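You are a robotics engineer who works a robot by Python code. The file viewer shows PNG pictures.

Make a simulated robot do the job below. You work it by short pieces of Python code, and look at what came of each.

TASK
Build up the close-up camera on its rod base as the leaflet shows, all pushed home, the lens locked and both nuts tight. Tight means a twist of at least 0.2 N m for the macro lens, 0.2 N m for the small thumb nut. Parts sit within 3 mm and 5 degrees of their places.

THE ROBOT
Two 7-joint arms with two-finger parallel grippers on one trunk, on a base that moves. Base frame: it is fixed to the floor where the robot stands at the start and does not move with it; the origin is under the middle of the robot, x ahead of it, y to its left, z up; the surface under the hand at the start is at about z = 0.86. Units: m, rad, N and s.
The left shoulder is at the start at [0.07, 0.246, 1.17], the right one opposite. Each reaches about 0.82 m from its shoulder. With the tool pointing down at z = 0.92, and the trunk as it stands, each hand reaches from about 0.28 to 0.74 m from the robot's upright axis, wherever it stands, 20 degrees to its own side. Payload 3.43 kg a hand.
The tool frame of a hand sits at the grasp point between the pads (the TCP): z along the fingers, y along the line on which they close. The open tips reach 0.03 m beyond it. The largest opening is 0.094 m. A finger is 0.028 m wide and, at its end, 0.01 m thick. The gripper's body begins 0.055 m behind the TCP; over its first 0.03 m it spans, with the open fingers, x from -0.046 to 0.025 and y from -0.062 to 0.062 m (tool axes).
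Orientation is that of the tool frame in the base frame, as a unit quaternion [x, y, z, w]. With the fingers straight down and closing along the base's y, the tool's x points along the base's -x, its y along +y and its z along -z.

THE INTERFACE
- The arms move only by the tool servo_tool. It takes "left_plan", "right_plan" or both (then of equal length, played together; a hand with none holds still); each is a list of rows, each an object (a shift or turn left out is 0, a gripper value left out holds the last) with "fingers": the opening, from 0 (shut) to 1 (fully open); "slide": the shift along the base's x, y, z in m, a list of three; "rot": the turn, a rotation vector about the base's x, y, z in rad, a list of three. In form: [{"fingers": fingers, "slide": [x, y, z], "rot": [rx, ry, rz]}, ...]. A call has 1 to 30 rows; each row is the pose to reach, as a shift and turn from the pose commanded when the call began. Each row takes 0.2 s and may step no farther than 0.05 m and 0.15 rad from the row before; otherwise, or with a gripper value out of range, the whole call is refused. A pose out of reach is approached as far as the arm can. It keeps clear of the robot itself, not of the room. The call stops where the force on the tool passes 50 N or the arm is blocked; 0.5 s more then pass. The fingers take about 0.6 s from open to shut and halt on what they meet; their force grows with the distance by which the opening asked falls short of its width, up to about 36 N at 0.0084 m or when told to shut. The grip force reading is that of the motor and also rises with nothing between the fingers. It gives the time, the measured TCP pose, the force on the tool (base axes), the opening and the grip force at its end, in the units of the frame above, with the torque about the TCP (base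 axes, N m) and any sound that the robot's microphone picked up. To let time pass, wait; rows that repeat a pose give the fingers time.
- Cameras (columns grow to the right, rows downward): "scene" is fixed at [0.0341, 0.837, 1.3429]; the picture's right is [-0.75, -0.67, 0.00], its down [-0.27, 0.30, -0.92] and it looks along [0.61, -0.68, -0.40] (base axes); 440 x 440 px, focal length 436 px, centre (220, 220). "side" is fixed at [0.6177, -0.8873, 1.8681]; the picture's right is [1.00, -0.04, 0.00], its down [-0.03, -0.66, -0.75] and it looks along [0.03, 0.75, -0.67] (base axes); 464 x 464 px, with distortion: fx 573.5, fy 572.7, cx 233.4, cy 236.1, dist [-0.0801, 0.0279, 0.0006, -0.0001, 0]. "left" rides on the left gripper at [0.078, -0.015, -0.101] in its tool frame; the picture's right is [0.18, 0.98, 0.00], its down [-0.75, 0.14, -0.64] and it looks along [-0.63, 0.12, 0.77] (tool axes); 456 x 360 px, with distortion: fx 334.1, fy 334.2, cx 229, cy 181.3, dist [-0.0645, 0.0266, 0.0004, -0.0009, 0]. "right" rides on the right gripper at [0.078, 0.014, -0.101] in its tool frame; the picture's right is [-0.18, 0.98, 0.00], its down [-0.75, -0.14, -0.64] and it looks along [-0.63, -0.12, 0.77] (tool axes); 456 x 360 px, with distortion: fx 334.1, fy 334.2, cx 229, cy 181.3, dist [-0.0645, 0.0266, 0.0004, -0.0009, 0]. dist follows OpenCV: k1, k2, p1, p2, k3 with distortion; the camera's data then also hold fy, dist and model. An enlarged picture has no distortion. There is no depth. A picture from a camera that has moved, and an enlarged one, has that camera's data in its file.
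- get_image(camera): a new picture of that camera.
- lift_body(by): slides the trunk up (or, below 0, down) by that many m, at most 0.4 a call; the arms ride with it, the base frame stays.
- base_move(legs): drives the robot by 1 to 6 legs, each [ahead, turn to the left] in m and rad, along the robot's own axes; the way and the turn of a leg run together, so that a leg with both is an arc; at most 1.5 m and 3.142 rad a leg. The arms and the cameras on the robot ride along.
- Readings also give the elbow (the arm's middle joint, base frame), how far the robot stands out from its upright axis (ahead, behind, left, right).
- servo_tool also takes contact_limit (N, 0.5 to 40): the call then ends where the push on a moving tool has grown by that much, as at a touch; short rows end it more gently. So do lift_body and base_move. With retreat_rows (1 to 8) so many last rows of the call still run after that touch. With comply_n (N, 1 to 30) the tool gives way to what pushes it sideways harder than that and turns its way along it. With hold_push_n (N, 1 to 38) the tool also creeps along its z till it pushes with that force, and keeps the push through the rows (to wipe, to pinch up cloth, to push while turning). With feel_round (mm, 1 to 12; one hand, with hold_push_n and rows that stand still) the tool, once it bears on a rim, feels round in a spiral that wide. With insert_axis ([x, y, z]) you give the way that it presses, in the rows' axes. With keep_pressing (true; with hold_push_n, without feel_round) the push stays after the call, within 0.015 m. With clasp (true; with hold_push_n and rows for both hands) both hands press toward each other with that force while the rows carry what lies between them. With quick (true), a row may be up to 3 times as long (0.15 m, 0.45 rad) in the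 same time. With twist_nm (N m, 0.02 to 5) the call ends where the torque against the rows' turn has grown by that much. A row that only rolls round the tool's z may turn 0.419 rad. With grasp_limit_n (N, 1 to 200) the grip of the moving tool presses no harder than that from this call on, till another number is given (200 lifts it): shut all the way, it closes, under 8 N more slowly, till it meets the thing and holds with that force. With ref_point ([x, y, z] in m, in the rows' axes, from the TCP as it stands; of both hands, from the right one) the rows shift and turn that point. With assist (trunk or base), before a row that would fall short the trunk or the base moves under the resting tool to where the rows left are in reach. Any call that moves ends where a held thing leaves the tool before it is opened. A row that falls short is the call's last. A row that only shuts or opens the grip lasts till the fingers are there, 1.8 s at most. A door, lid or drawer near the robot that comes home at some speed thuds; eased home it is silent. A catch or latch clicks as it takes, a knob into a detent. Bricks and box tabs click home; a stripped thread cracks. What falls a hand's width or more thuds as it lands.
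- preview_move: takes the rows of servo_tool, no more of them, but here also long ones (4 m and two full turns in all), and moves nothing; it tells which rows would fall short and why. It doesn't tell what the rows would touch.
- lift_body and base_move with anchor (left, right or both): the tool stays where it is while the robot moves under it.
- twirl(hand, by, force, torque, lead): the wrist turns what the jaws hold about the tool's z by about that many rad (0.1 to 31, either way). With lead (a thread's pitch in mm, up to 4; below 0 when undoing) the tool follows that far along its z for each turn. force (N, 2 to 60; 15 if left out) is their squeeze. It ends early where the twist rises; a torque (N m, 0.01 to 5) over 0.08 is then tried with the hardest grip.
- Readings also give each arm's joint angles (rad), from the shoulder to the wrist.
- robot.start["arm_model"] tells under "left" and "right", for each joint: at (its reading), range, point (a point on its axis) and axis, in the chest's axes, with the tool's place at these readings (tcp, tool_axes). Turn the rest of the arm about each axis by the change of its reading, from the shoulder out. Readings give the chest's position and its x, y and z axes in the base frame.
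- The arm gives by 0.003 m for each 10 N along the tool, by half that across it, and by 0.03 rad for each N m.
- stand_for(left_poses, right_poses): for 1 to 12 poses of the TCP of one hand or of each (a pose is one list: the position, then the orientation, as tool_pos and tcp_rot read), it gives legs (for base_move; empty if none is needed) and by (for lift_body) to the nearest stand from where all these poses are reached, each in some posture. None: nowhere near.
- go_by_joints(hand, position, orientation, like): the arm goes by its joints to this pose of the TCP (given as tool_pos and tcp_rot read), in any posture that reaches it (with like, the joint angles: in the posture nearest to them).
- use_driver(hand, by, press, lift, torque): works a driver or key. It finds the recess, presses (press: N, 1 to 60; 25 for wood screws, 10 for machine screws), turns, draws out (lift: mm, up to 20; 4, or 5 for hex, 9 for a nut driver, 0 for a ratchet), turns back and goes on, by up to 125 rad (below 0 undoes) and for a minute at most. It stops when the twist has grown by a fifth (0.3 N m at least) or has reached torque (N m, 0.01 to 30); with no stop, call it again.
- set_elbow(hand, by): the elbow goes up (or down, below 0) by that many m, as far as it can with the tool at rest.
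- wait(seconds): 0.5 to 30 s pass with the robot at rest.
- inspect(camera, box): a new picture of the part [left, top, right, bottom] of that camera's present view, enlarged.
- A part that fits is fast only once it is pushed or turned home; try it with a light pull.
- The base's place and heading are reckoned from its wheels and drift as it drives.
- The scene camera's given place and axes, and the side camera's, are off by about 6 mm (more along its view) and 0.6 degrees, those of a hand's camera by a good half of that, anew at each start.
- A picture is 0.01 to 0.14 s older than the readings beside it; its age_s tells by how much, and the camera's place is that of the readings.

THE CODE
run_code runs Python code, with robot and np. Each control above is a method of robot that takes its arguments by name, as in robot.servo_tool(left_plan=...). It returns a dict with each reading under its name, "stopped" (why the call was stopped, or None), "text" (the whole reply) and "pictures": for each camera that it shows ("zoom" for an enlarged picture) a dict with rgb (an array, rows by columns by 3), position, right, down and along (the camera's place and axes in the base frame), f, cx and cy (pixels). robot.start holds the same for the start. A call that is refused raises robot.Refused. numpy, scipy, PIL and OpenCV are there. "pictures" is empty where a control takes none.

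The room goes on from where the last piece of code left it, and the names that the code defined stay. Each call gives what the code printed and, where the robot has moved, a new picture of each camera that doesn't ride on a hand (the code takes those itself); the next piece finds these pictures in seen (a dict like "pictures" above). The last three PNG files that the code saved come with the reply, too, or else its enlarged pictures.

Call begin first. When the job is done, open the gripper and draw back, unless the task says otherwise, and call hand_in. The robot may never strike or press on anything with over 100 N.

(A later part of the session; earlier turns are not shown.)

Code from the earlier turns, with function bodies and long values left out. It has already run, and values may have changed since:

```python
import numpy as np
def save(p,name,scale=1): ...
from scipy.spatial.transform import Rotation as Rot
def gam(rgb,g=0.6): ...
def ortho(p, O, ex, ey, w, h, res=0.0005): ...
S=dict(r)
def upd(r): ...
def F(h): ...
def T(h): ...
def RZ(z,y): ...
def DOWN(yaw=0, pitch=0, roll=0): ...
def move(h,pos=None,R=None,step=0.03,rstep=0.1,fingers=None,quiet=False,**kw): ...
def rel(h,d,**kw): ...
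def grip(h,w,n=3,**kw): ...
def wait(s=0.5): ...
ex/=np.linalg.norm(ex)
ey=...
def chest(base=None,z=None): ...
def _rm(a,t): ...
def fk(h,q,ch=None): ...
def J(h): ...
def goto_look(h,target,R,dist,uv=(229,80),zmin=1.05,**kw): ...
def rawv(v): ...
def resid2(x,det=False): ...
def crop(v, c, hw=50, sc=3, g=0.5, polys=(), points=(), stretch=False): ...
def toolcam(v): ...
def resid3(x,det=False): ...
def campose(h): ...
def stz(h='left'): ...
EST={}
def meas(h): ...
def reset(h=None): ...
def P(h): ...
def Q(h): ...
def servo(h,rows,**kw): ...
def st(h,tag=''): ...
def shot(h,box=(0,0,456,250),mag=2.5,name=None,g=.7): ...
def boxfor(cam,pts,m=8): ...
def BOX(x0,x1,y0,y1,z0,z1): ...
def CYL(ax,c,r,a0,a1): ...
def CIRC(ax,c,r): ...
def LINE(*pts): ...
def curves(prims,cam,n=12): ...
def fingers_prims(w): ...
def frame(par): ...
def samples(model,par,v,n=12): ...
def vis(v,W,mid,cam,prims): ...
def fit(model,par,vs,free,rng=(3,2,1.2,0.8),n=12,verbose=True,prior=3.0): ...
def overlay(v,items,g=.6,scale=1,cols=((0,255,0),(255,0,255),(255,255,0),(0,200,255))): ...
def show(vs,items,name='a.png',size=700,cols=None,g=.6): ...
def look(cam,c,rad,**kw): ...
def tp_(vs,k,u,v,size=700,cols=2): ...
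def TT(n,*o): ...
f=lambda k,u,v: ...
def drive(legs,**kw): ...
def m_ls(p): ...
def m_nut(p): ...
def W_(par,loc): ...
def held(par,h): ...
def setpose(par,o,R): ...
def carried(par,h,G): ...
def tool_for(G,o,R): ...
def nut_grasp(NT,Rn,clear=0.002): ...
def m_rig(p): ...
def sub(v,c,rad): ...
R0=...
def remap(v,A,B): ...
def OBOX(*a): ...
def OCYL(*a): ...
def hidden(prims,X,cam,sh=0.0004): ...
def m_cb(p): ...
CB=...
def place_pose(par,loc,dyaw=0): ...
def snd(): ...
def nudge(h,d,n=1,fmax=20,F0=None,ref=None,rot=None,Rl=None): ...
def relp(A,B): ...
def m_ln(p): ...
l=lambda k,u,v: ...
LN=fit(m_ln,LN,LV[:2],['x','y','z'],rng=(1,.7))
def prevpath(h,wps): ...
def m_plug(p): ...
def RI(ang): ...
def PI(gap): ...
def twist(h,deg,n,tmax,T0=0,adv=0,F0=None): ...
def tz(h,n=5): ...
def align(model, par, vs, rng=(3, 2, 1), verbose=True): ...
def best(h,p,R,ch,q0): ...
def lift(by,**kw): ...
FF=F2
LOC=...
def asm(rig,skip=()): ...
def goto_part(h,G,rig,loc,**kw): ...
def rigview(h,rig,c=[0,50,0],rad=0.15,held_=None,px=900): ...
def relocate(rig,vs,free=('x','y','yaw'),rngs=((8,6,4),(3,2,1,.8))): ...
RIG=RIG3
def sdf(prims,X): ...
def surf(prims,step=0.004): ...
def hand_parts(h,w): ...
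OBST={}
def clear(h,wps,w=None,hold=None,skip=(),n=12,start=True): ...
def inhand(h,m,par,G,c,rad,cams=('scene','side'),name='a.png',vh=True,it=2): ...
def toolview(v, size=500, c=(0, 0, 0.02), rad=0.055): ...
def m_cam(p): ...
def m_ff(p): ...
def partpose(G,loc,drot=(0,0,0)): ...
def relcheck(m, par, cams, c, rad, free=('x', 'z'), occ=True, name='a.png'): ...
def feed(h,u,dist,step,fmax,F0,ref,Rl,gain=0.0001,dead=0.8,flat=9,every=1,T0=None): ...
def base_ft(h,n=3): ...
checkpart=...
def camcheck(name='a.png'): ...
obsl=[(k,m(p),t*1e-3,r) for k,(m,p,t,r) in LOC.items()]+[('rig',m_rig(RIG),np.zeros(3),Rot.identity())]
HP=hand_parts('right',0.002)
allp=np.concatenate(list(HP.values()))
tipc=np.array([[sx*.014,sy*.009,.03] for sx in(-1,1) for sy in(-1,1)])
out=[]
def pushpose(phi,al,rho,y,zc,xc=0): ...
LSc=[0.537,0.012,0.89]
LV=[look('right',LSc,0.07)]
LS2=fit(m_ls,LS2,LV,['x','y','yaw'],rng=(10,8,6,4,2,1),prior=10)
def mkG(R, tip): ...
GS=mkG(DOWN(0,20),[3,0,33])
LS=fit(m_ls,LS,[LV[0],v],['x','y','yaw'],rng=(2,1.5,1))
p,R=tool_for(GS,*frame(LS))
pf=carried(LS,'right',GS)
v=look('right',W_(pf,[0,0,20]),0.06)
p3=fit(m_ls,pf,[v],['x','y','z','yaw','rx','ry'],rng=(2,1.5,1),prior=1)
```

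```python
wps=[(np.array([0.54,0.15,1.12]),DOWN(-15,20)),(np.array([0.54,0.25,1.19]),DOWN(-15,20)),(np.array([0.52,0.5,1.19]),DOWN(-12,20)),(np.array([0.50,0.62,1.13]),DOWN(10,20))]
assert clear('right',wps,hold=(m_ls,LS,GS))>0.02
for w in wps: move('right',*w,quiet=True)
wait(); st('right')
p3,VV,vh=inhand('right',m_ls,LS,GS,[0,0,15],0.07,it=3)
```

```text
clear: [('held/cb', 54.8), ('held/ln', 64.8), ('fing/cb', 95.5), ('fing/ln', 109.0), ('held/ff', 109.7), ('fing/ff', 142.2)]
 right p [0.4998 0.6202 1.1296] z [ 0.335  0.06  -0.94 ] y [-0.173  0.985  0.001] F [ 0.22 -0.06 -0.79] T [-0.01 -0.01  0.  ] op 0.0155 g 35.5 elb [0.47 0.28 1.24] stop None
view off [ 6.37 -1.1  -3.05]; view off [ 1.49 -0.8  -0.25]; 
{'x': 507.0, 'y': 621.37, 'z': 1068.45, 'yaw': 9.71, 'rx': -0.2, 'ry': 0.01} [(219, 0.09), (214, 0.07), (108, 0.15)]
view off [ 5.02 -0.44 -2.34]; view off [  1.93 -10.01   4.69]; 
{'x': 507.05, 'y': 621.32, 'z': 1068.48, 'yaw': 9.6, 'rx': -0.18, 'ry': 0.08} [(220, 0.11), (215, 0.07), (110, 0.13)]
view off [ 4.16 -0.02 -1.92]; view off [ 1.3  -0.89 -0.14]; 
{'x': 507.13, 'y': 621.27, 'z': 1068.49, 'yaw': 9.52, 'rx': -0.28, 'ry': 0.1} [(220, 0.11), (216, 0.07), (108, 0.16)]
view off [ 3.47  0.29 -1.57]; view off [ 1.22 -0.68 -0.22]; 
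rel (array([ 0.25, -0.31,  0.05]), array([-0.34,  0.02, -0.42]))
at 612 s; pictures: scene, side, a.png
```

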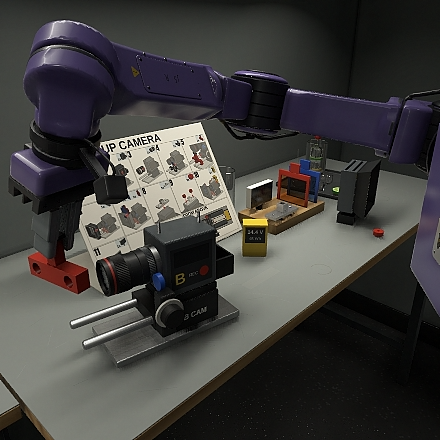

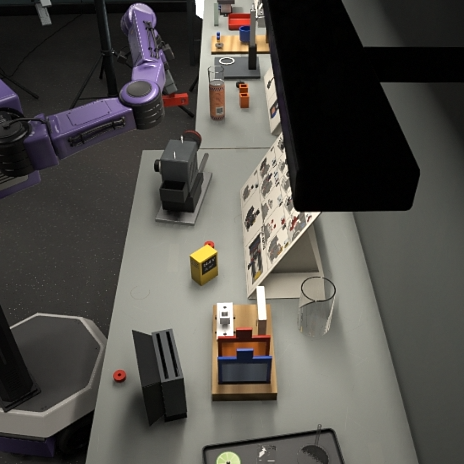

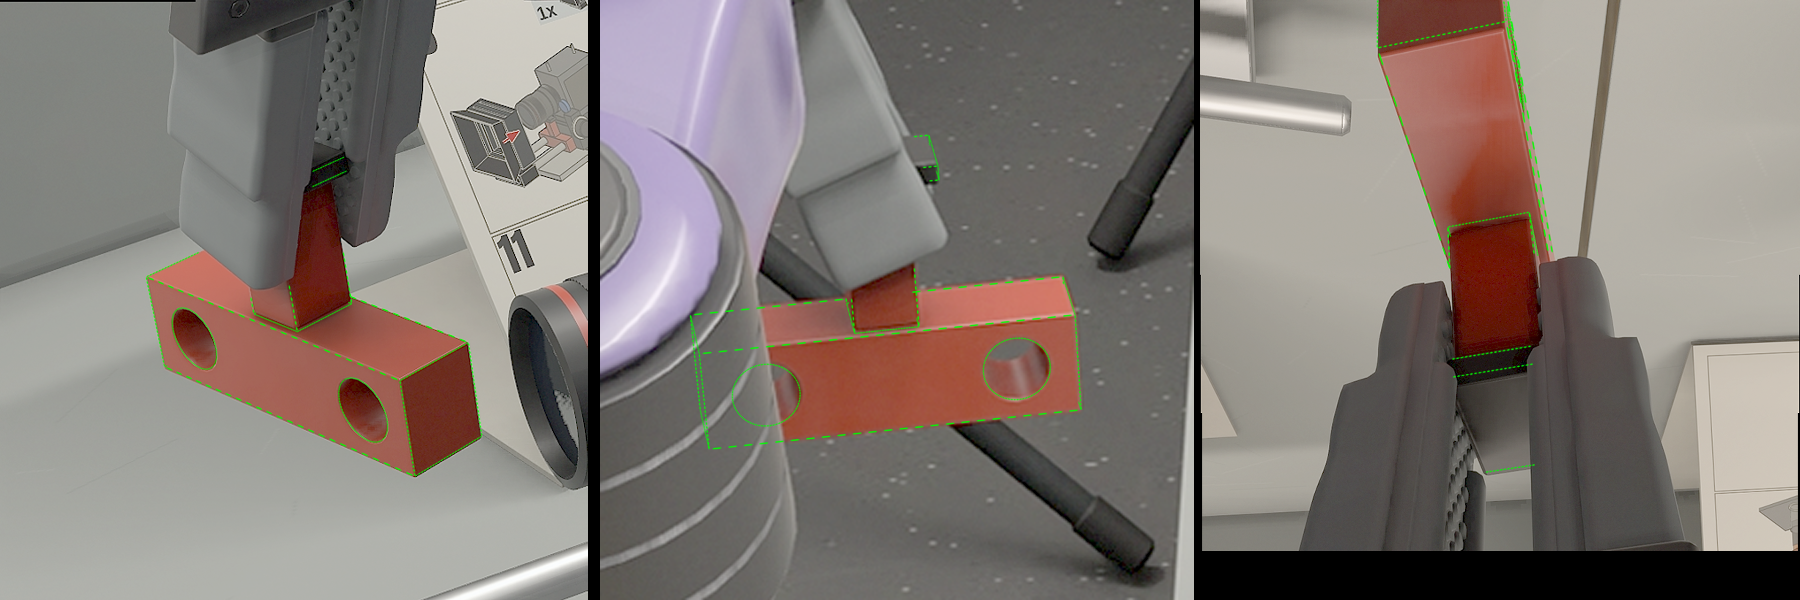

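```python
GS2=held(p3,'right')
wps=[partpose(GS2,[0,180,90]),partpose(GS2,[0,163,0])]
assert clear('right',wps,hold=(m_ls,LS,GS2))>0.008
for w in wps: move('right',*w,step=.015,quiet=True)
wait(); st('right')
relcheck(m_ls,carried(LS,'right',GS2),['side','scene','right'],[0,130,10],0.09)
```

```text
clear: [('palm/ln', 11.4), ('held/rig', 15.6), ('fing/rig', 28.1), ('held/table', 37.2), ('fing/ln', 50.4), ('held/ln', 66.5)]
 right p [0.5716 0.6046 0.9712] z [ 0.337 -0.068 -0.939] y [0.21  0.978 0.004] F [-0.22 -0.08 -1.27] T [ 0.01 -0.01  0.  ] op 0.0155 g 35.7 elb [0.46 0.28 1.16] stop None
side rig off [-0.39 -0.72 -0.26] part off [1.15 0.59 1.28] across view [1.05 0.97 1.02] view dir [-0.22  0.81 -0.55]
scene rig off [0.21 0.2  0.09] part off [-0.45  1.43  1.9 ] across view [0.93 1.08 0.88] view dir [ 0.79 -0.2  -0.58]
right rig off [ 0.62 -1.57 -1.3 ] part off [0.71 1.45 1.35] across view [1.28 1.22 0.76] view dir [ 0.67 -0.27 -0.69]
at 616 s; pictures: scene, side
```

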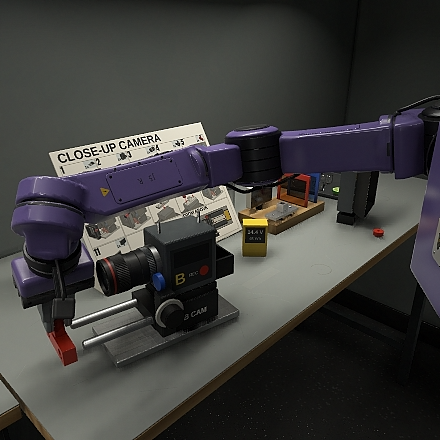

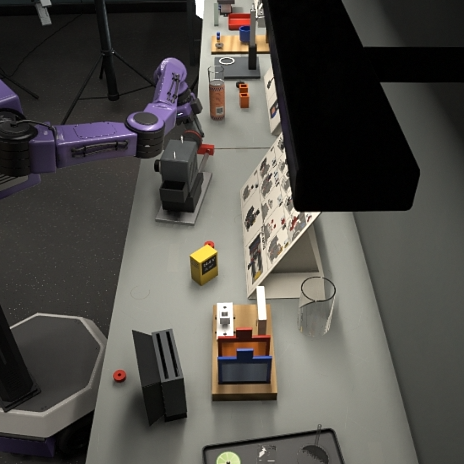

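```python
Rr=frame(RIG)[1]; av=Rr.apply([0,1,0])
rel('right',Rr.apply([-0.0011,-0.009,-0.0009]),step=.003); F0,T0=base_ft('right')
ref=partpose(GS2,[-1.1,-1.1,-0.9])[0]
r_=feed('right',-av,0.012,0.001,4,F0,ref,Rr,T0=T0,every=2)
if r_=='done': r_=feed('right',-av,0.020,0.002,4,F0,ref,Rr,T0=T0,every=2)
st('right')
```

```text
move e=0.4mm 0.00deg right p [0.5682 0.5961 0.9705] z [ 0.336 -0.069 -0.939] y [0.212 0.977 0.004] F [-0.5  0.  -1.4] T [-0.01  0.02  0.02] op 0.0155 g 36.3 elb [0.47 0.28 1.16] stop None
cmd [ -0.1 154.1   0.6] meas [ -0.1 155.5   0.7] F [-0.3 -0.3 -0.3] T [-0.01  0.05  0.03] 
cmd [ -0.1 152.1   0.6] meas [  0.3 152.   -0.2] F [ 0.2 -0.   0.6] T [0.01 0.03 0.01] 
cmd [ -0.1 150.1   0.6] meas [  0.3 151.1   0.3] F [ 0.1 -0.3  0. ] T [-0.02  0.03 -0.01] 
cmd [ -0.1 148.1   0.6] meas [  0.5 149.1  -0.5] F [-0.3 -0.4  0.1] T [ 0.    0.02 -0.01] 
cmd [ -0.1 146.1   0.6] meas [  0.8 145.4   0.5] F [ 0.4 -0.2 -0.1] T [ 0.02  0.03 -0.  ] 
cmd [ -0.1 144.1   0.6] meas [  0.8 144.3   0.1] F [ 0.4 -0.4  0.1] T [ 0.01  0.   -0.01] 
cmd [ -0.1 143.1   0.6] meas [ -0.1 143.1   0.4] F [-0.5 -0.5 -0. ] T [-0.03 -0.   -0.02] 
cmd [ -0.1 141.1   0.6] meas [  0.9 141.9   0.2] F [0.2 0.  0.1] T [ 0.01  0.   -0.  ] 
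cmd [ -0.1 137.1   0.6] meas [  1.2 136.6   0.2] F [ 0.  -0.1 -0. ] T [ 0.01  0.   -0.01] 
cmd [ -0.1 133.1   0.6] meas [  0.7 132.5  -0.5] F [-0.1  0.2 -0.1] T [0.04 0.01 0.02] 
cmd [ -0.1 129.1   0.6] meas [  1. 129.   0.] F [-0.4 -0.3  0.2] T [-0.03  0.04 -0.  ] 
cmd [ -0.1 125.1   0.6] meas [  0.3 125.9   0.6] F [-0.2  0.7  1.1] T [ 0.02 -0.01 -0.  ] 
cmd [ -0.1 123.1   0.7] meas [  1.  122.4   0.8] F [-0.2 -0.5  0.1] T [ 0.01 -0.01  0.01] 
 right p [0.5612 0.5649 0.9706] z [ 0.336 -0.069 -0.939] y [0.212 0.977 0.004] F [-0.19 -0.3  -0.97] T [ 0.   -0.01  0.  ] op 0.0155 g 36.3 elb [0.48 0.24 1.16] stop None
at 635 s; pictures: scene, side
```

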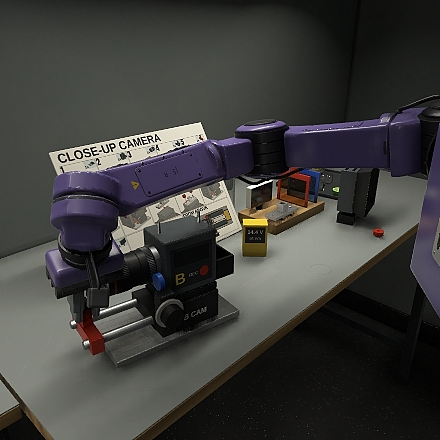

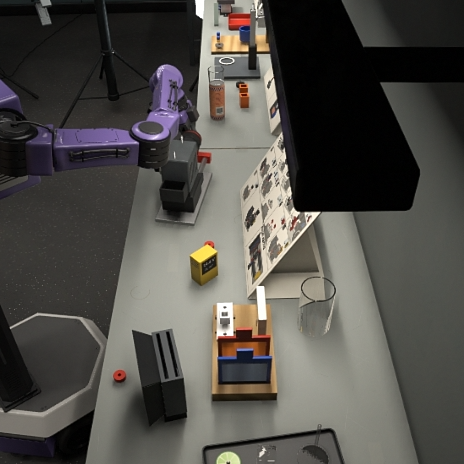

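```python
grip('right',0.023,3)
zt=Q('right').apply([0,0,1]); rel('right',-zt*0.04,step=.008,contact_limit=4)
LOC['ls']=(m_ls,LS,np.array([0,123.0,-0.4]),Rot.identity())
rel('right',Rr.apply([-0.04,0.02,0.05]),step=.02); grip('right',0.002,3)
PP=[(15,30,-30,146,9),(15,30,-30,133,9),(20,28,-30,90,9),(28,25,-30,65,9),(30,25,-30,46,9)]
path=[pushpose(*a) for a in PP]
pre=(path[0][0]-path[0][1].apply([0,0,0.05])+[0,0,0.02],path[0][1])
clear('right',[pre,path[0]])
for a,b,y in zip(path[:-1],path[1:],(133,90,65,46)): clear('right',[a,b],skip=('ls',),start=False)
prevpath('right',[pre]+path)
```

```text
grip right p [0.5612 0.5649 0.9706] z [ 0.336 -0.069 -0.939] y [0.212 0.977 0.004] F [-0.17 -0.26 -0.09] T [-0.02  0.03  0.01] op 0.0226 g 0.1 elb [0.48 0.24 1.16] stop None
move e=0.2mm 0.00deg right p [0.5479 0.5677 1.0081] z [ 0.336 -0.07  -0.939] y [0.213 0.977 0.003] F [-0.1 -0.7  0.3] T [ 0.   -0.02 -0.01] op 0.0226 g 0.0 elb [0.48 0.24 1.18] stop None
move e=0.5mm 0.00deg right p [0.5134 0.5956 1.0578] z [ 0.336 -0.071 -0.939] y [0.214 0.977 0.003] F [ 0.1 -0.2 -0.3] T [-0.01  0.03  0.02] op 0.0226 g 0.0 elb [0.47 0.28 1.21] stop None
grip right p [0.5134 0.5956 1.0578] z [ 0.336 -0.071 -0.939] y [0.214 0.977 0.003] F [-0.13 -0.1  -0.02] T [-0.02  0.01  0.  ] op 0.0013 g 0.1 elb [0.47 0.27 1.21] stop None
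clear: [('fing/ls', 11.7), ('fing/rig', 18.9), ('cam/table', 30.5), ('palm/ln', 45.4), ('fing/ln', 49.8), ('fing/table', 50.2)]
clear: [('fing/rig', 13.8), ('cam/table', 30.5), ('palm/ln', 35.8), ('fing/table', 50.2), ('fing/ln', 52.7), ('palm/rig', 57.3)]
clear: [('fing/rig', 5.4), ('fing/ln', 14.8), ('palm/ln', 23.8), ('cam/table', 25.3), ('palm/ff', 36.1), ('palm/rig', 43.1)]
clear: [('fing/rig', 5.5), ('fing/ln', 6.7), ('cam/table', 17.6), ('palm/ln', 18.9), ('palm/ff', 26.9), ('palm/rig', 27.3)]
clear: [('fing/rig', 6.1), ('fing/ln', 6.7), ('palm/ln', 7.7), ('palm/rig', 17.3), ('cam/table', 17.6), ('palm/ff', 18.1)]
right every row is in reach
at 641 s; pictures: scene, side
```

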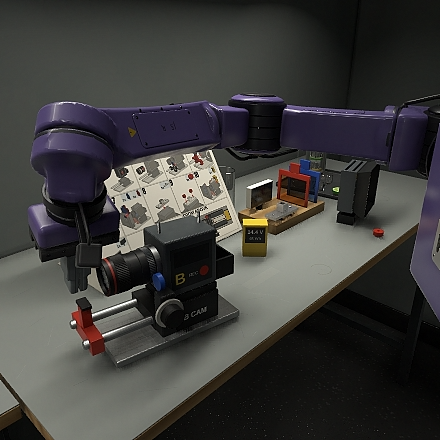

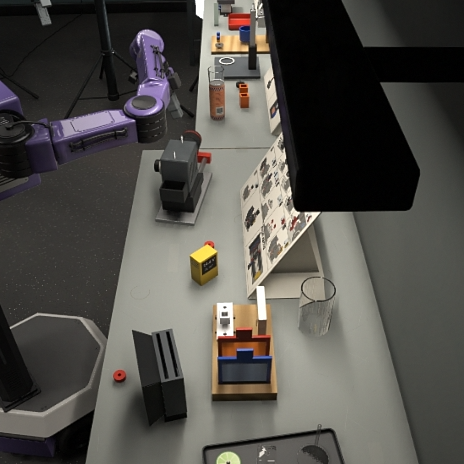

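```python
move('right',*pre,step=.015,rstep=.08); move('right',*path[0],step=.006,contact_limit=4); wait()
def handlines(h):
    w=S[h+'_opening']*500; s=-15 if h=='left' else 14
    pr=[BOX(-14,14,w,w+10,5,30),BOX(-14,14,-w-10,-w,5,30),BOX(-25,25,-64,64,-125,-55),BOX(62,104,s-20,s+20,-128,-86)]
    return (lambda p:pr),setpose({},P(h),Q(h))
vs_=[remap(look(c,W_(RIG,[-60,140,20]),0.14,px=900),R0,RIG) for c in('scene','side')]
for t in vs_: t['hands']=[]
show(vs_,[handlines('right')],'a.png',800); print(J('right'))
```

```text
move e=0.5mm 0.17deg right p [0.5239 0.6297 0.9856] z [ 0.765 -0.403 -0.502] y [ 0.181  0.882 -0.434] F [-0.2 -0.1  0.8] T [-0.01  0.02 -0.01] op 0.0013 g 0.0 elb [0.38 0.39 1.2 ] stop None
move e=0.3mm 0.26deg right p [0.5623 0.6101 0.94  ] z [ 0.769 -0.398 -0.5  ] y [ 0.178  0.885 -0.43 ] F [ 0.  -0.4  0.2] T [-0.03  0.    0.04] op 0.0013 g 0.0 elb [0.4  0.37 1.17] stop None
[ 1.51  -0.086  1.063  0.934  0.204  2.175 -2.206]
at 647 s; pictures: scene, side, a.png
```

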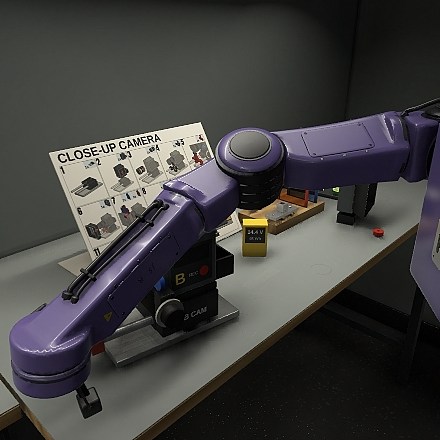

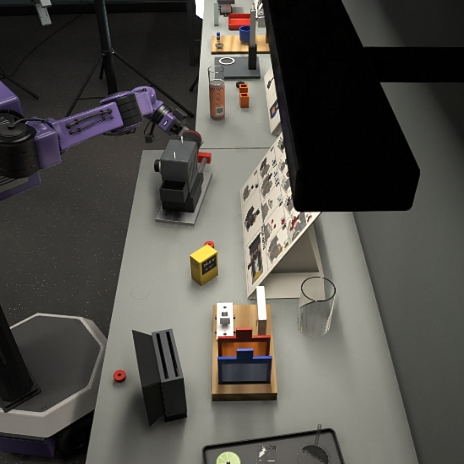

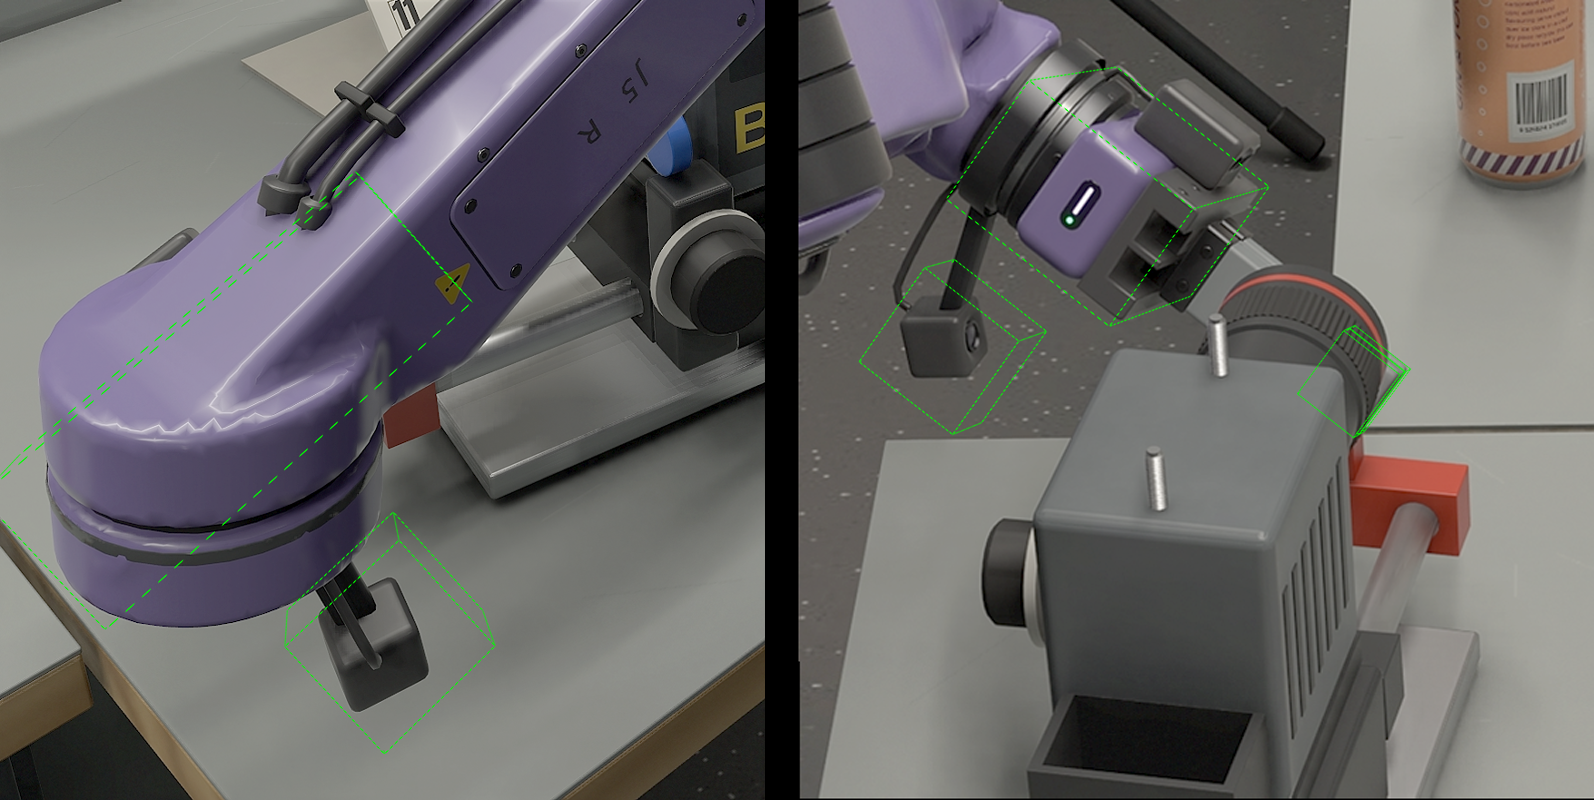

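```python
def armclear(h):
    pts=fk(h,J(h))[2]; seg=np.concatenate([pts[a]+np.linspace(0,1,12)[:,None]*(pts[b]-pts[a]) for a,b in((2,3),(3,5))]); d=9
    for m,p in asm(RIG)+list(OBST.values()):
        o,R=frame(p); d=min(d,sdf(m(p),R.inv().apply(seg-o)).min())
    return d
def pp_at(y):
    ys=[a[3] for a in PP][::-1]; return pushpose(*[np.interp(y,ys,[a[i] for a in PP][::-1]) for i in(0,1,2)],y,9)
F0,T0=base_ft('right')
def step_to(h,p,R):
    d=p-P(h); rv=(R*Q(h).inv()).as_rotvec(); row={'slide':list(map(float,d)),'rot':list(map(float,rv))}; half={'slide':list(map(float,d/2)),'rot':list(map(float,rv/2))}
    r=upd(robot.servo_tool(**{h+'_plan':[half,row,row,row]})); mp,mq=meas(h); EST[h]=[mp,mq,1.] if r['stopped'] else [p,R,EST[h][2]]; return r,mp
for y in list(np.arange(143,125,-2))+list(np.arange(124,52,-3)):
    p,R=pp_at(y); r,mp=step_to('right',p,R); f=Rr.inv().apply(F('right')-F0); ac=armclear('right')
    print(y,'err',(Rr.inv().apply(mp-p)*1e3).round(1),'F',f.round(1),'arm %.0f'%(ac*1e3),snd() or '')
    if r['stopped'] or np.linalg.norm(f)>3.5 or ac<0.06: break
v=look('right',W_(RIG,[-10,60,20]),0.07,name='a.png',g=.5)
```

```text
143 err [ 1.  -0.7 -0.1] F [-0.6  0.2  0.3] arm 133 
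141 err [ 1.4 -0.5 -0.2] F [ 0.  -0.   0.2] arm 132 
139 err [ 0.4 -0.5 -0.3] F [-0.3 -0.1  0.3] arm 131 
137 err [ 1.  -0.3  0.4] F [ 0.  -0.1  0.4] arm 131 
135 err [ 0.8 -0.7  0.9] F [-0.3 -0.2  0.2] arm 130 
133 err [ 0.7 -0.1  0.8] F [-0.1 -0.4  0.2] arm 130 
131 err [ 1.8 -0.4  0.8] F [-0.  -0.3  0. ] arm 128 
129 err [ 0.8 -1.4 -0.2] F [-0.1  0.1  0.4] arm 129 
127 err [-0.2  0.1  0.1] F [-0.   0.5  0.4] arm 128 
124 err [ 1.  -0.5  0.3] F [0.2 0.2 0.7] arm 128 
121 err [ 1.  -1.3  0.9] F [0.1 0.1 0.3] arm 126 
118 err [0.9 0.3 0.3] F [-0.2  0.2  0.2] arm 126 
115 err [ 0.8  0.2 -0.1] F [0.2 0.2 0.4] arm 126 
112 err [-0.5  0.1 -0.8] F [-0.   0.1 -0. ] arm 125 
109 err [ 0.8 -0.  -0.1] F [-0.2  0.1  0. ] arm 125 
106 err [0.6 0.3 1.2] F [0.  0.3 0.1] arm 125 
103 err [ 0.5 -0.1  0.3] F [0.3 0.3 0.3] arm 124 
100 err [ 0.  -0.8  0.6] F [-0.1  0.3  0.3] arm 123 
97 err [-0.1  0.1  1. ] F [-0.3  0.4  0.5] arm 123 
94 err [-0.3 -0.2 -0.6] F [0.1 0.4 0.4] arm 121 
91 err [ 0.5 -1.  -0.7] F [0.5 0.6 0.4] arm 121 
88 err [-0.1 -0.5 -0.8] F [0.  0.1 0.5] arm 121 
85 err [ 0.5 -1.1 -0.7] F [-0.2  0.3  0.8] arm 121 
82 err [ 1.4 -0.5 -1.3] F [ 0.1  0.2 -0.1] arm 120 
79 err [-0.2  0.7 -0.2] F [0.3 0.3 0.4] arm 121 
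76 err [ 0.5 -0.9 -0.8] F [-0.2  0.8  0.3] arm 120 
73 err [ 0.7  1.  -0.5] F [ 0.1 -0.   0. ] arm 120 
70 err [ 0.9  0.1 -0. ] F [0.2 0.  0.4] arm 120 
67 err [ 0.6 -0.1 -0.4] F [-0.  -0.1  0.9] arm 119 
64 err [ 0.7 -0.6 -0.1] F [-0.3  0.1  0.2] arm 118 
61 err [ 0.1 -0.5 -0.9] F [-0.1  0.2  0.1] arm 118 
58 err [0.7 0.5 0.5] F [ 0.2 -0.5  0.2] arm 117 
55 err [ 0.2 -0.6  0.2] F [-0.1  0.4  0.3] arm 117
at 679 s; pictures: scene, side, a.png
```

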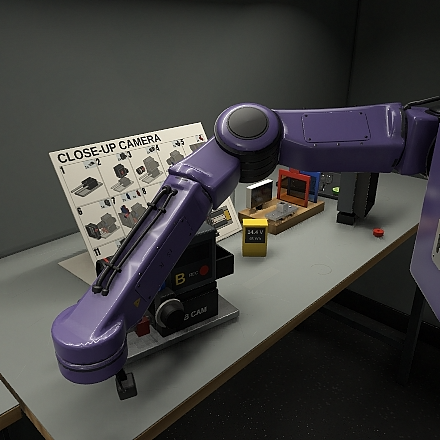

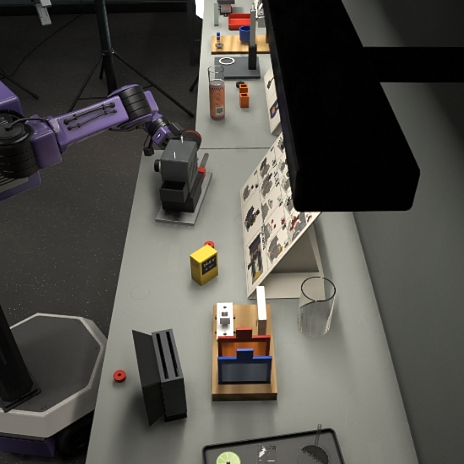

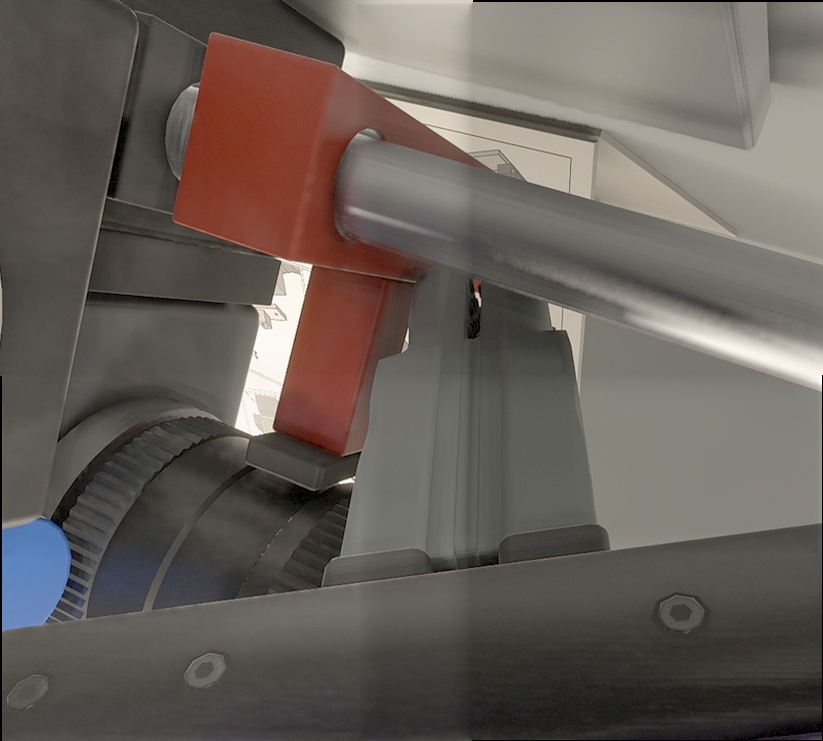

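```python
for y in np.arange(53,38,-1):
    p,R=pp_at(y); r,mp=step_to('right',p,R); f=Rr.inv().apply(F('right')-F0)
    print(y,'err',(Rr.inv().apply(mp-p)*1e3).round(1),'F',f.round(1),Rr.inv().apply(T('right')-T0).round(2),snd() or '')
    if r['stopped'] or np.linalg.norm(f)>7: break
v=look('right',W_(RIG,[-20,35,20]),0.06,name='a.png',g=.5)
```

```text
53 err [ 0.2 -0.5  0.9] F [-0.2  0.3  0.3] [-0.    0.03  0.01] 
52 err [ 0.6 -0.7  0.1] F [-0.  -0.   0.3] [-0.   -0.01  0.03] 
51 err [ 0.5 -0.8 -0.2] F [-0.3  0.2  0.6] [ 0.    0.02 -0.01] 
50 err [-0.7 -0.3 -0.1] F [ 0.4  0.4 -0.1] [ 0.   -0.03 -0.01] 
49 err [ 0.7 -0.5 -0.5] F [0.3 0.3 1. ] [-0.02 -0.02  0.03] 
48 err [-0.2 -0.  -0.9] F [-0.2  0.5  0.2] [-0.    0.03 -0.02] 
47 err [ 0.4 -0.9 -0.4] F [-0.1  0.6  0.9] [-0.01  0.01 -0.01] 
46 err [-0.5 -0.7 -0.3] F [-0.6  1.9  0.6] [ 0.   -0.02 -0.  ] 
45 err [-0.8  0.8 -0.6] F [0.2 2.6 0.7] [-0.01 -0.    0.05] 
44 err [-0.2  1.1  0.1] F [ 0.1  4.2 -0. ] [ 0.08 -0.03  0.09] 
43 err [-0.2  1.9  0.2] F [-0.1  5.5  0.4] [0.11 0.03 0.01] 
42 err [ 0.2  3.1 -0.6] F [ 0.3  7.7 -0.7] [0.16 0.02 0.07]
at 690 s; pictures: scene, side, a.png
```

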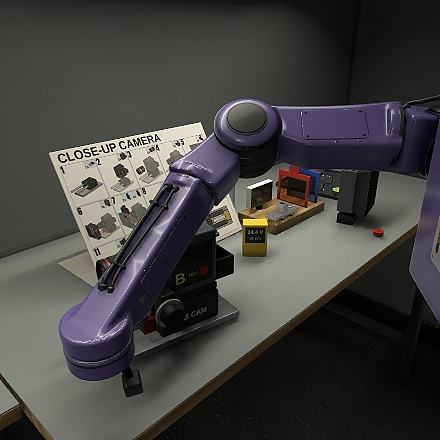

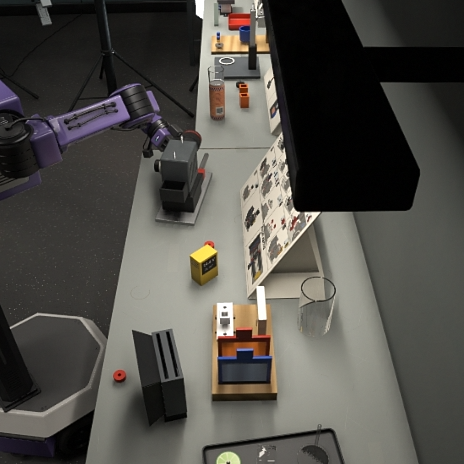

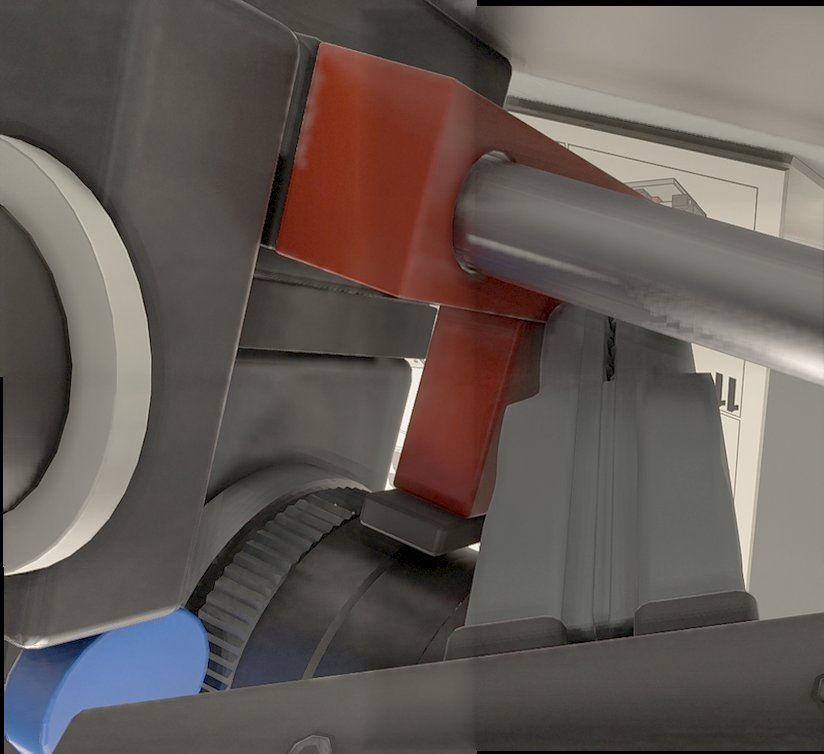

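```python
for y in (50,65,90,105): move('right',*pp_at(y),step=.008,quiet=True)
LOC['ls']=(m_ls,LS,np.array([0,36.0,-0.4]),Rot.identity())
wps=[(P('right')-Q('right').apply([0,0,0.06])+[0,0,0.01],Q('right')),(W_(RIG,[-110,120,200]),DOWN(-20,30)),(np.array([0.50,0.35,1.2]),DOWN(-20,5))]
assert clear('right',wps)>0.004
for w in wps: move('right',*w,step=.02,quiet=True)
vsn=remap(look('scene',W_(RIG,[-10,30,40]),0.13,px=1000),R0,RIG); vsn['hands']=[]
r1,p1=checkpart('ls',[vsn],('y','yaw')); r1,p2=checkpart('ff',[vsn],('y','yaw')); save(gam(vsn['rgb'],.5),'a.png')
```

```text
clear: [('fing/rig', 5.5), ('palm/ln', 25.6), ('cam/table', 27.6), ('fing/ln', 27.6), ('palm/ff', 46.8), ('palm/rig', 48.8)]
rig off [-0.53  0.26  0.66]
{'y': 480.07, 'yaw': -12.91} [(267, 0.09)]
ls in rig (array([-0.12, 36.53, -0.4 ]), array([ 0.  ,  0.  , -0.25]))
rig off [-0.53  0.26  0.66]
{'y': 457.93, 'yaw': -13.2} [(155, 0.24)]
ff in rig (array([-0.66, 13.72,  0.  ]), array([ 0.  ,  0.  , -0.54]))
at 701 s; pictures: scene, side, a.png
```

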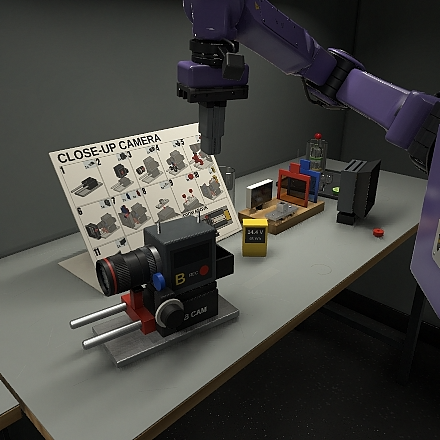

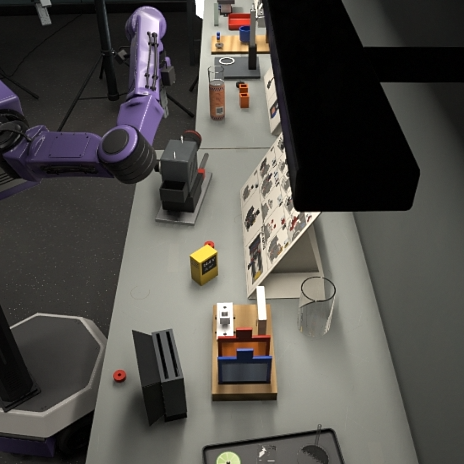

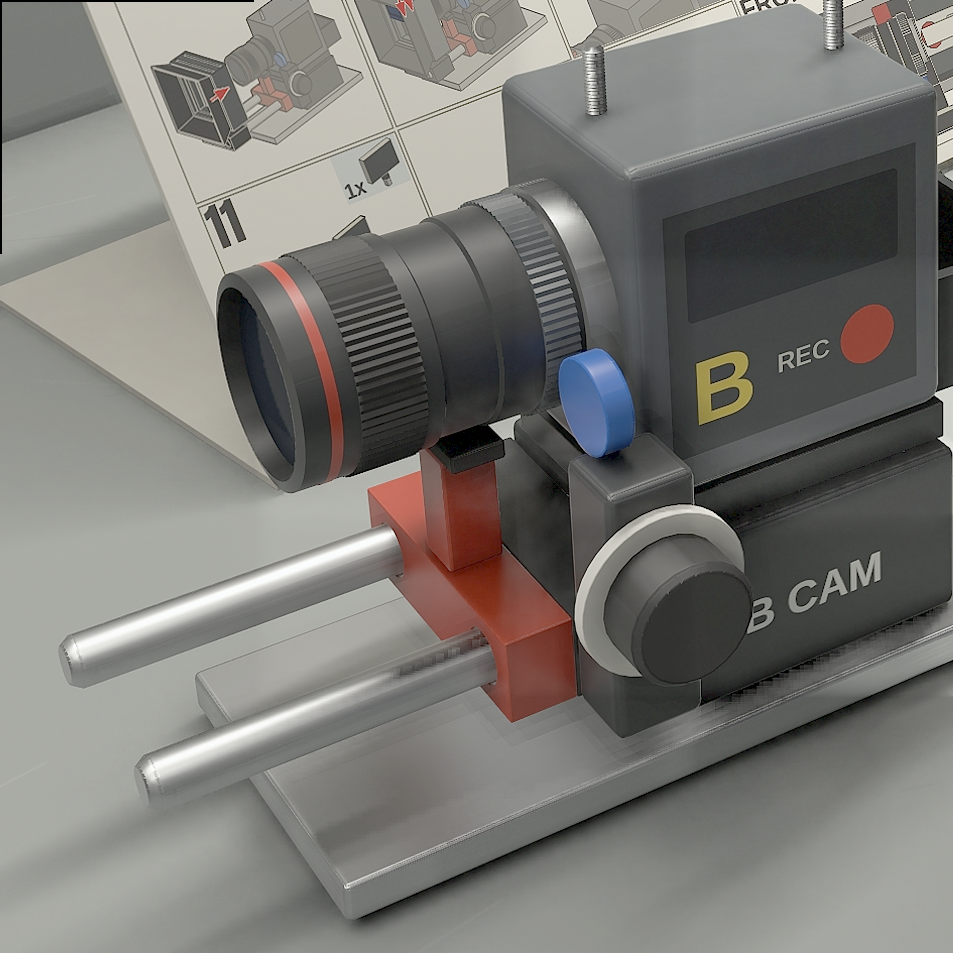

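```python
move('right',[0.50,0.25,1.2],DOWN(-40,5),fingers=1)
drive([[0,-S['robot x, y, heading'][2]],[0.12,0]])
st('right'); st('left')
goto_look('right',[0.73,0.11,0.915],DOWN(-10,22),0.25,uv=(229,75),zmin=1.02); st('right')
v=look('right',[0.73,0.12,0.915],0.10,mag=5)
im=ortho(v,np.array([0.76,0.215,0.975]),ex,ey,0.19,0.125,0.00013); save(gam(im,.6),'a.png')
```

```text
move e=0.4mm 0.15deg right p [0.4996 0.25   1.1998] z [ 0.067 -0.053 -0.996] y [0.642 0.766 0.002] F [-0.1  0.1 -0.2] T [0.01 0.   0.  ] op 0.0942 g 0.2 elb [ 0.41 -0.03  1.24] stop None
base [0.1216, 0.3206, 0.013] chest [0.1175, 0.3241, 1.2039] stop None
 right p [ 0.481  -0.0286  1.2002] z [ 0.022 -0.081 -0.997] y [0.97  0.244 0.002] F [ 0.8 -0.1  0. ] T [ 0.   -0.05  0.  ] op 0.0942 g 0.1 elb [ 0.25 -0.2   1.24] stop None
 left p [0.5431 0.7069 1.2592] z [-0.15  -0.754 -0.64 ] y [ 0.12   0.628 -0.769] F [-1.   0.5  0.3] T [-0.02 -0.02  0.  ] op 0.0903 g 0.2 elb [0.27 0.85 1.24] stop None
 right p [0.6689 0.1246 1.0297] z [ 0.368 -0.063 -0.928] y [0.172 0.985 0.001] F [ 0.16  0.2  -0.11] T [ 0.   -0.01  0.  ] op 0.0942 g 0.0 elb [ 0.39 -0.13  1.22] stop None
at 710 s; pictures: scene, side, a.png
```

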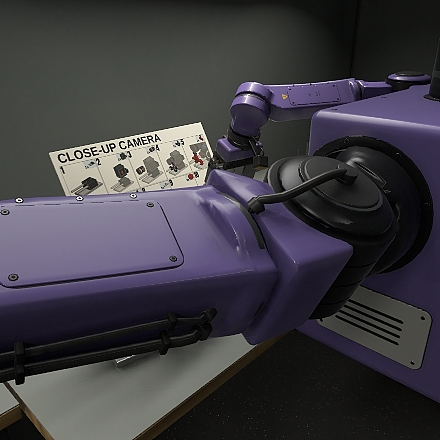

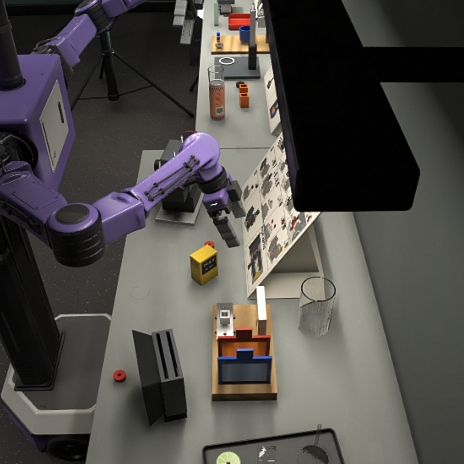

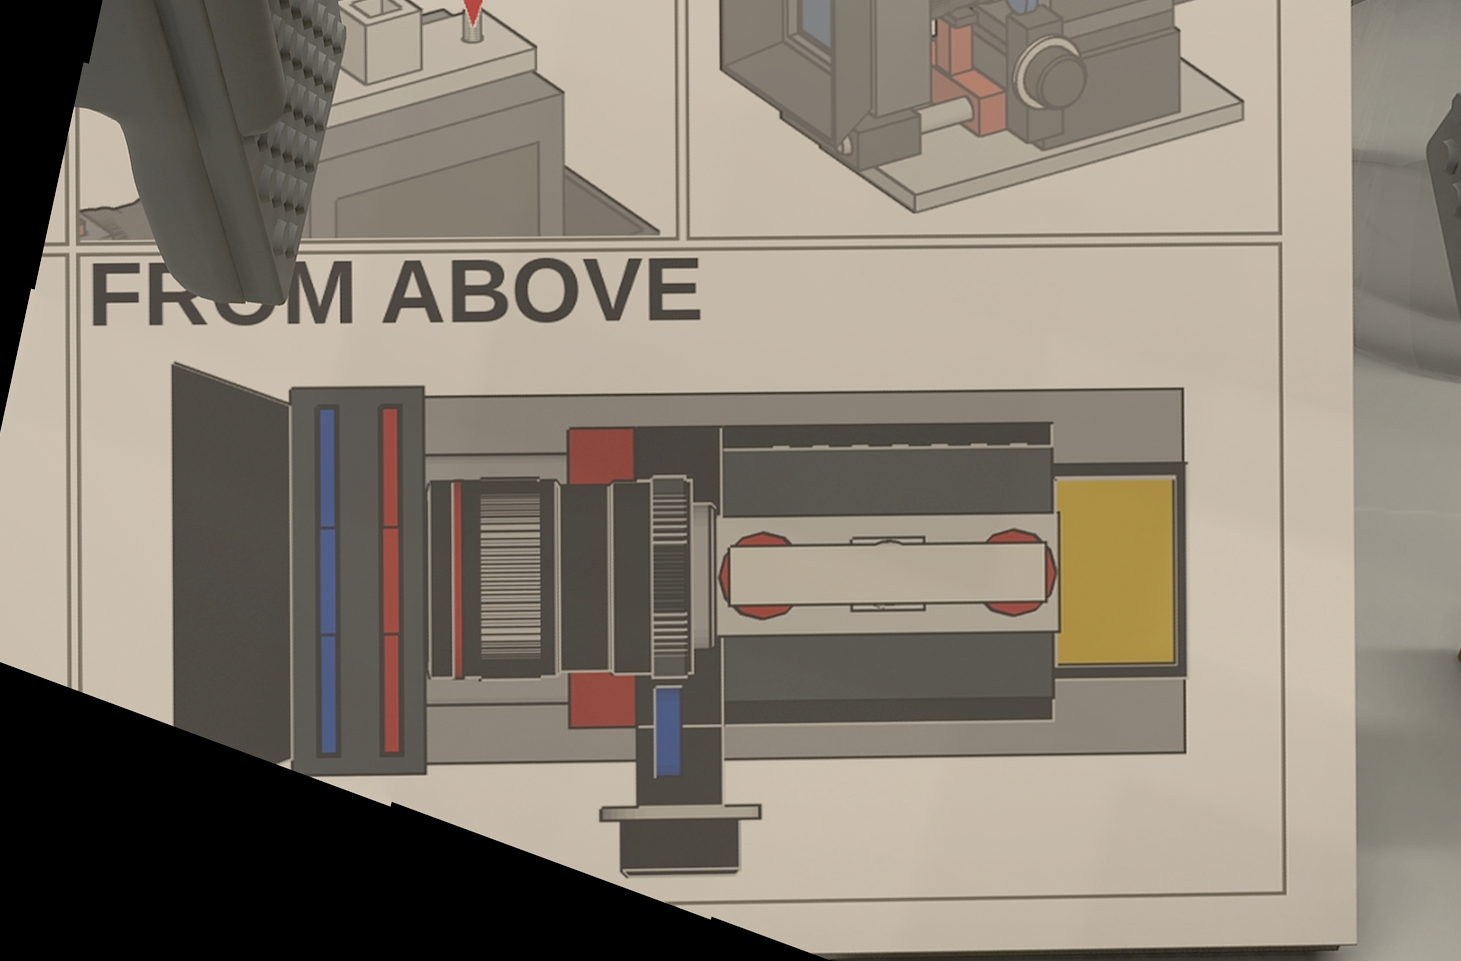

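```python
def m_mb(p):
    zc=p['zc']; H=p['H']; h0=p['h0']; yh=p['yh']; t=p['t']
    pr=[BOX(-p['fw'],p['fw'],-t,t,-12.5,12.5),BOX(-p['w'],p['w'],-t,t,zc-p['hh'],zc+p['hh']),OBOX(-20,20,-t,t,12.5,zc-p['hh']),OBOX(-h0-3,h0+3,t,t+12,zc-h0-3,zc+h0+3)]
    pr+=[CIRC(1,[sx*30,sy*t,0],8) for sx in(-1,1) for sy in(-1,1)]
    c=[(-1,-1),(1,-1),(1,1),(-1,1),(-1,-1)]
    pr.append(LINE(*[[a*H,yh,zc+b*p['Hz']] for a,b in c])); pr+=[LINE([a*H,yh,zc+b*p['Hz']],[a*h0,t,zc+b*(h0+p['Hz']-H)]) for a,b in c[:4]]
    for ys in(p['s1'],p['s2']): pr.append(LINE(*[[a*p['sl'],ys+b*p['sw'],zc+p['hh']] for a,b in c]))
    return pr
MBc=[0.51,-0.235,0.95]
move('right',[0.58,0.0,1.15],DOWN(-60,10))
MV=[]
for R,d in ((DOWN(-95,10),0.36),(DOWN(-160,10),0.36),(DOWN(-40,15),0.36)):
    goto_look('right',MBc,R,d,uv=(229,100),zmin=1.1); st('right'); MV.append(look('right',MBc,0.13,px=900))
MB=dict(x=524+5,y=-241+3,z=872.5,yaw=102.4,fw=50,t=20,w=58,zc=85,hh=57,H=65,Hz=65,h0=53,yh=56,s1=-9.6,s2=9.4,sl=53,sw=3.2)
M2=fit(m_mb,MB,MV,['x','y','yaw'],rng=(10,8,6,4,2),prior=10)
show(MV,[(m_mb,M2)],'a.png',600,g=.45)
```

```text
move e=0.2mm 0.18deg right p [0.58   0.0001 1.1501] z [ 0.089 -0.152 -0.984] y [0.866 0.501 0.001] F [-0.1  0.2  0.5] T [-0.02 -0.03  0.  ] op 0.0942 g 0.2 elb [ 0.31 -0.18  1.25] stop None
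 right p [ 0.5361 -0.121   1.1548] z [-0.016 -0.17  -0.985] y [ 0.996 -0.088 -0.001] F [ 0.15 -0.33  0.  ] T [-0.02 -0.01  0.03] op 0.0942 g 0.1 elb [ 0.25 -0.2   1.23] stop None
 right p [ 0.6251 -0.2105  1.1545] z [-0.164 -0.06  -0.985] y [ 0.342 -0.94   0.   ] F [-0.33  0.16 -0.15] T [ 0.   -0.01 -0.04] op 0.0942 g 0.2 elb [ 0.33 -0.17  1.26] stop None
 right p [ 0.4179 -0.137   1.1446] z [ 0.198 -0.168 -0.966] y [ 0.644  0.765 -0.001] F [-0.2   0.14  0.18] T [0.04 0.01 0.  ] op 0.0942 g 0.0 elb [ 0.09 -0.19  1.18] stop None
{'x': 536.45, 'y': -233.86, 'yaw': 100.18} [(306, 0.44), (219, 0.66), (221, 0.58)]
at 725 s; pictures: scene, side, a.png
```

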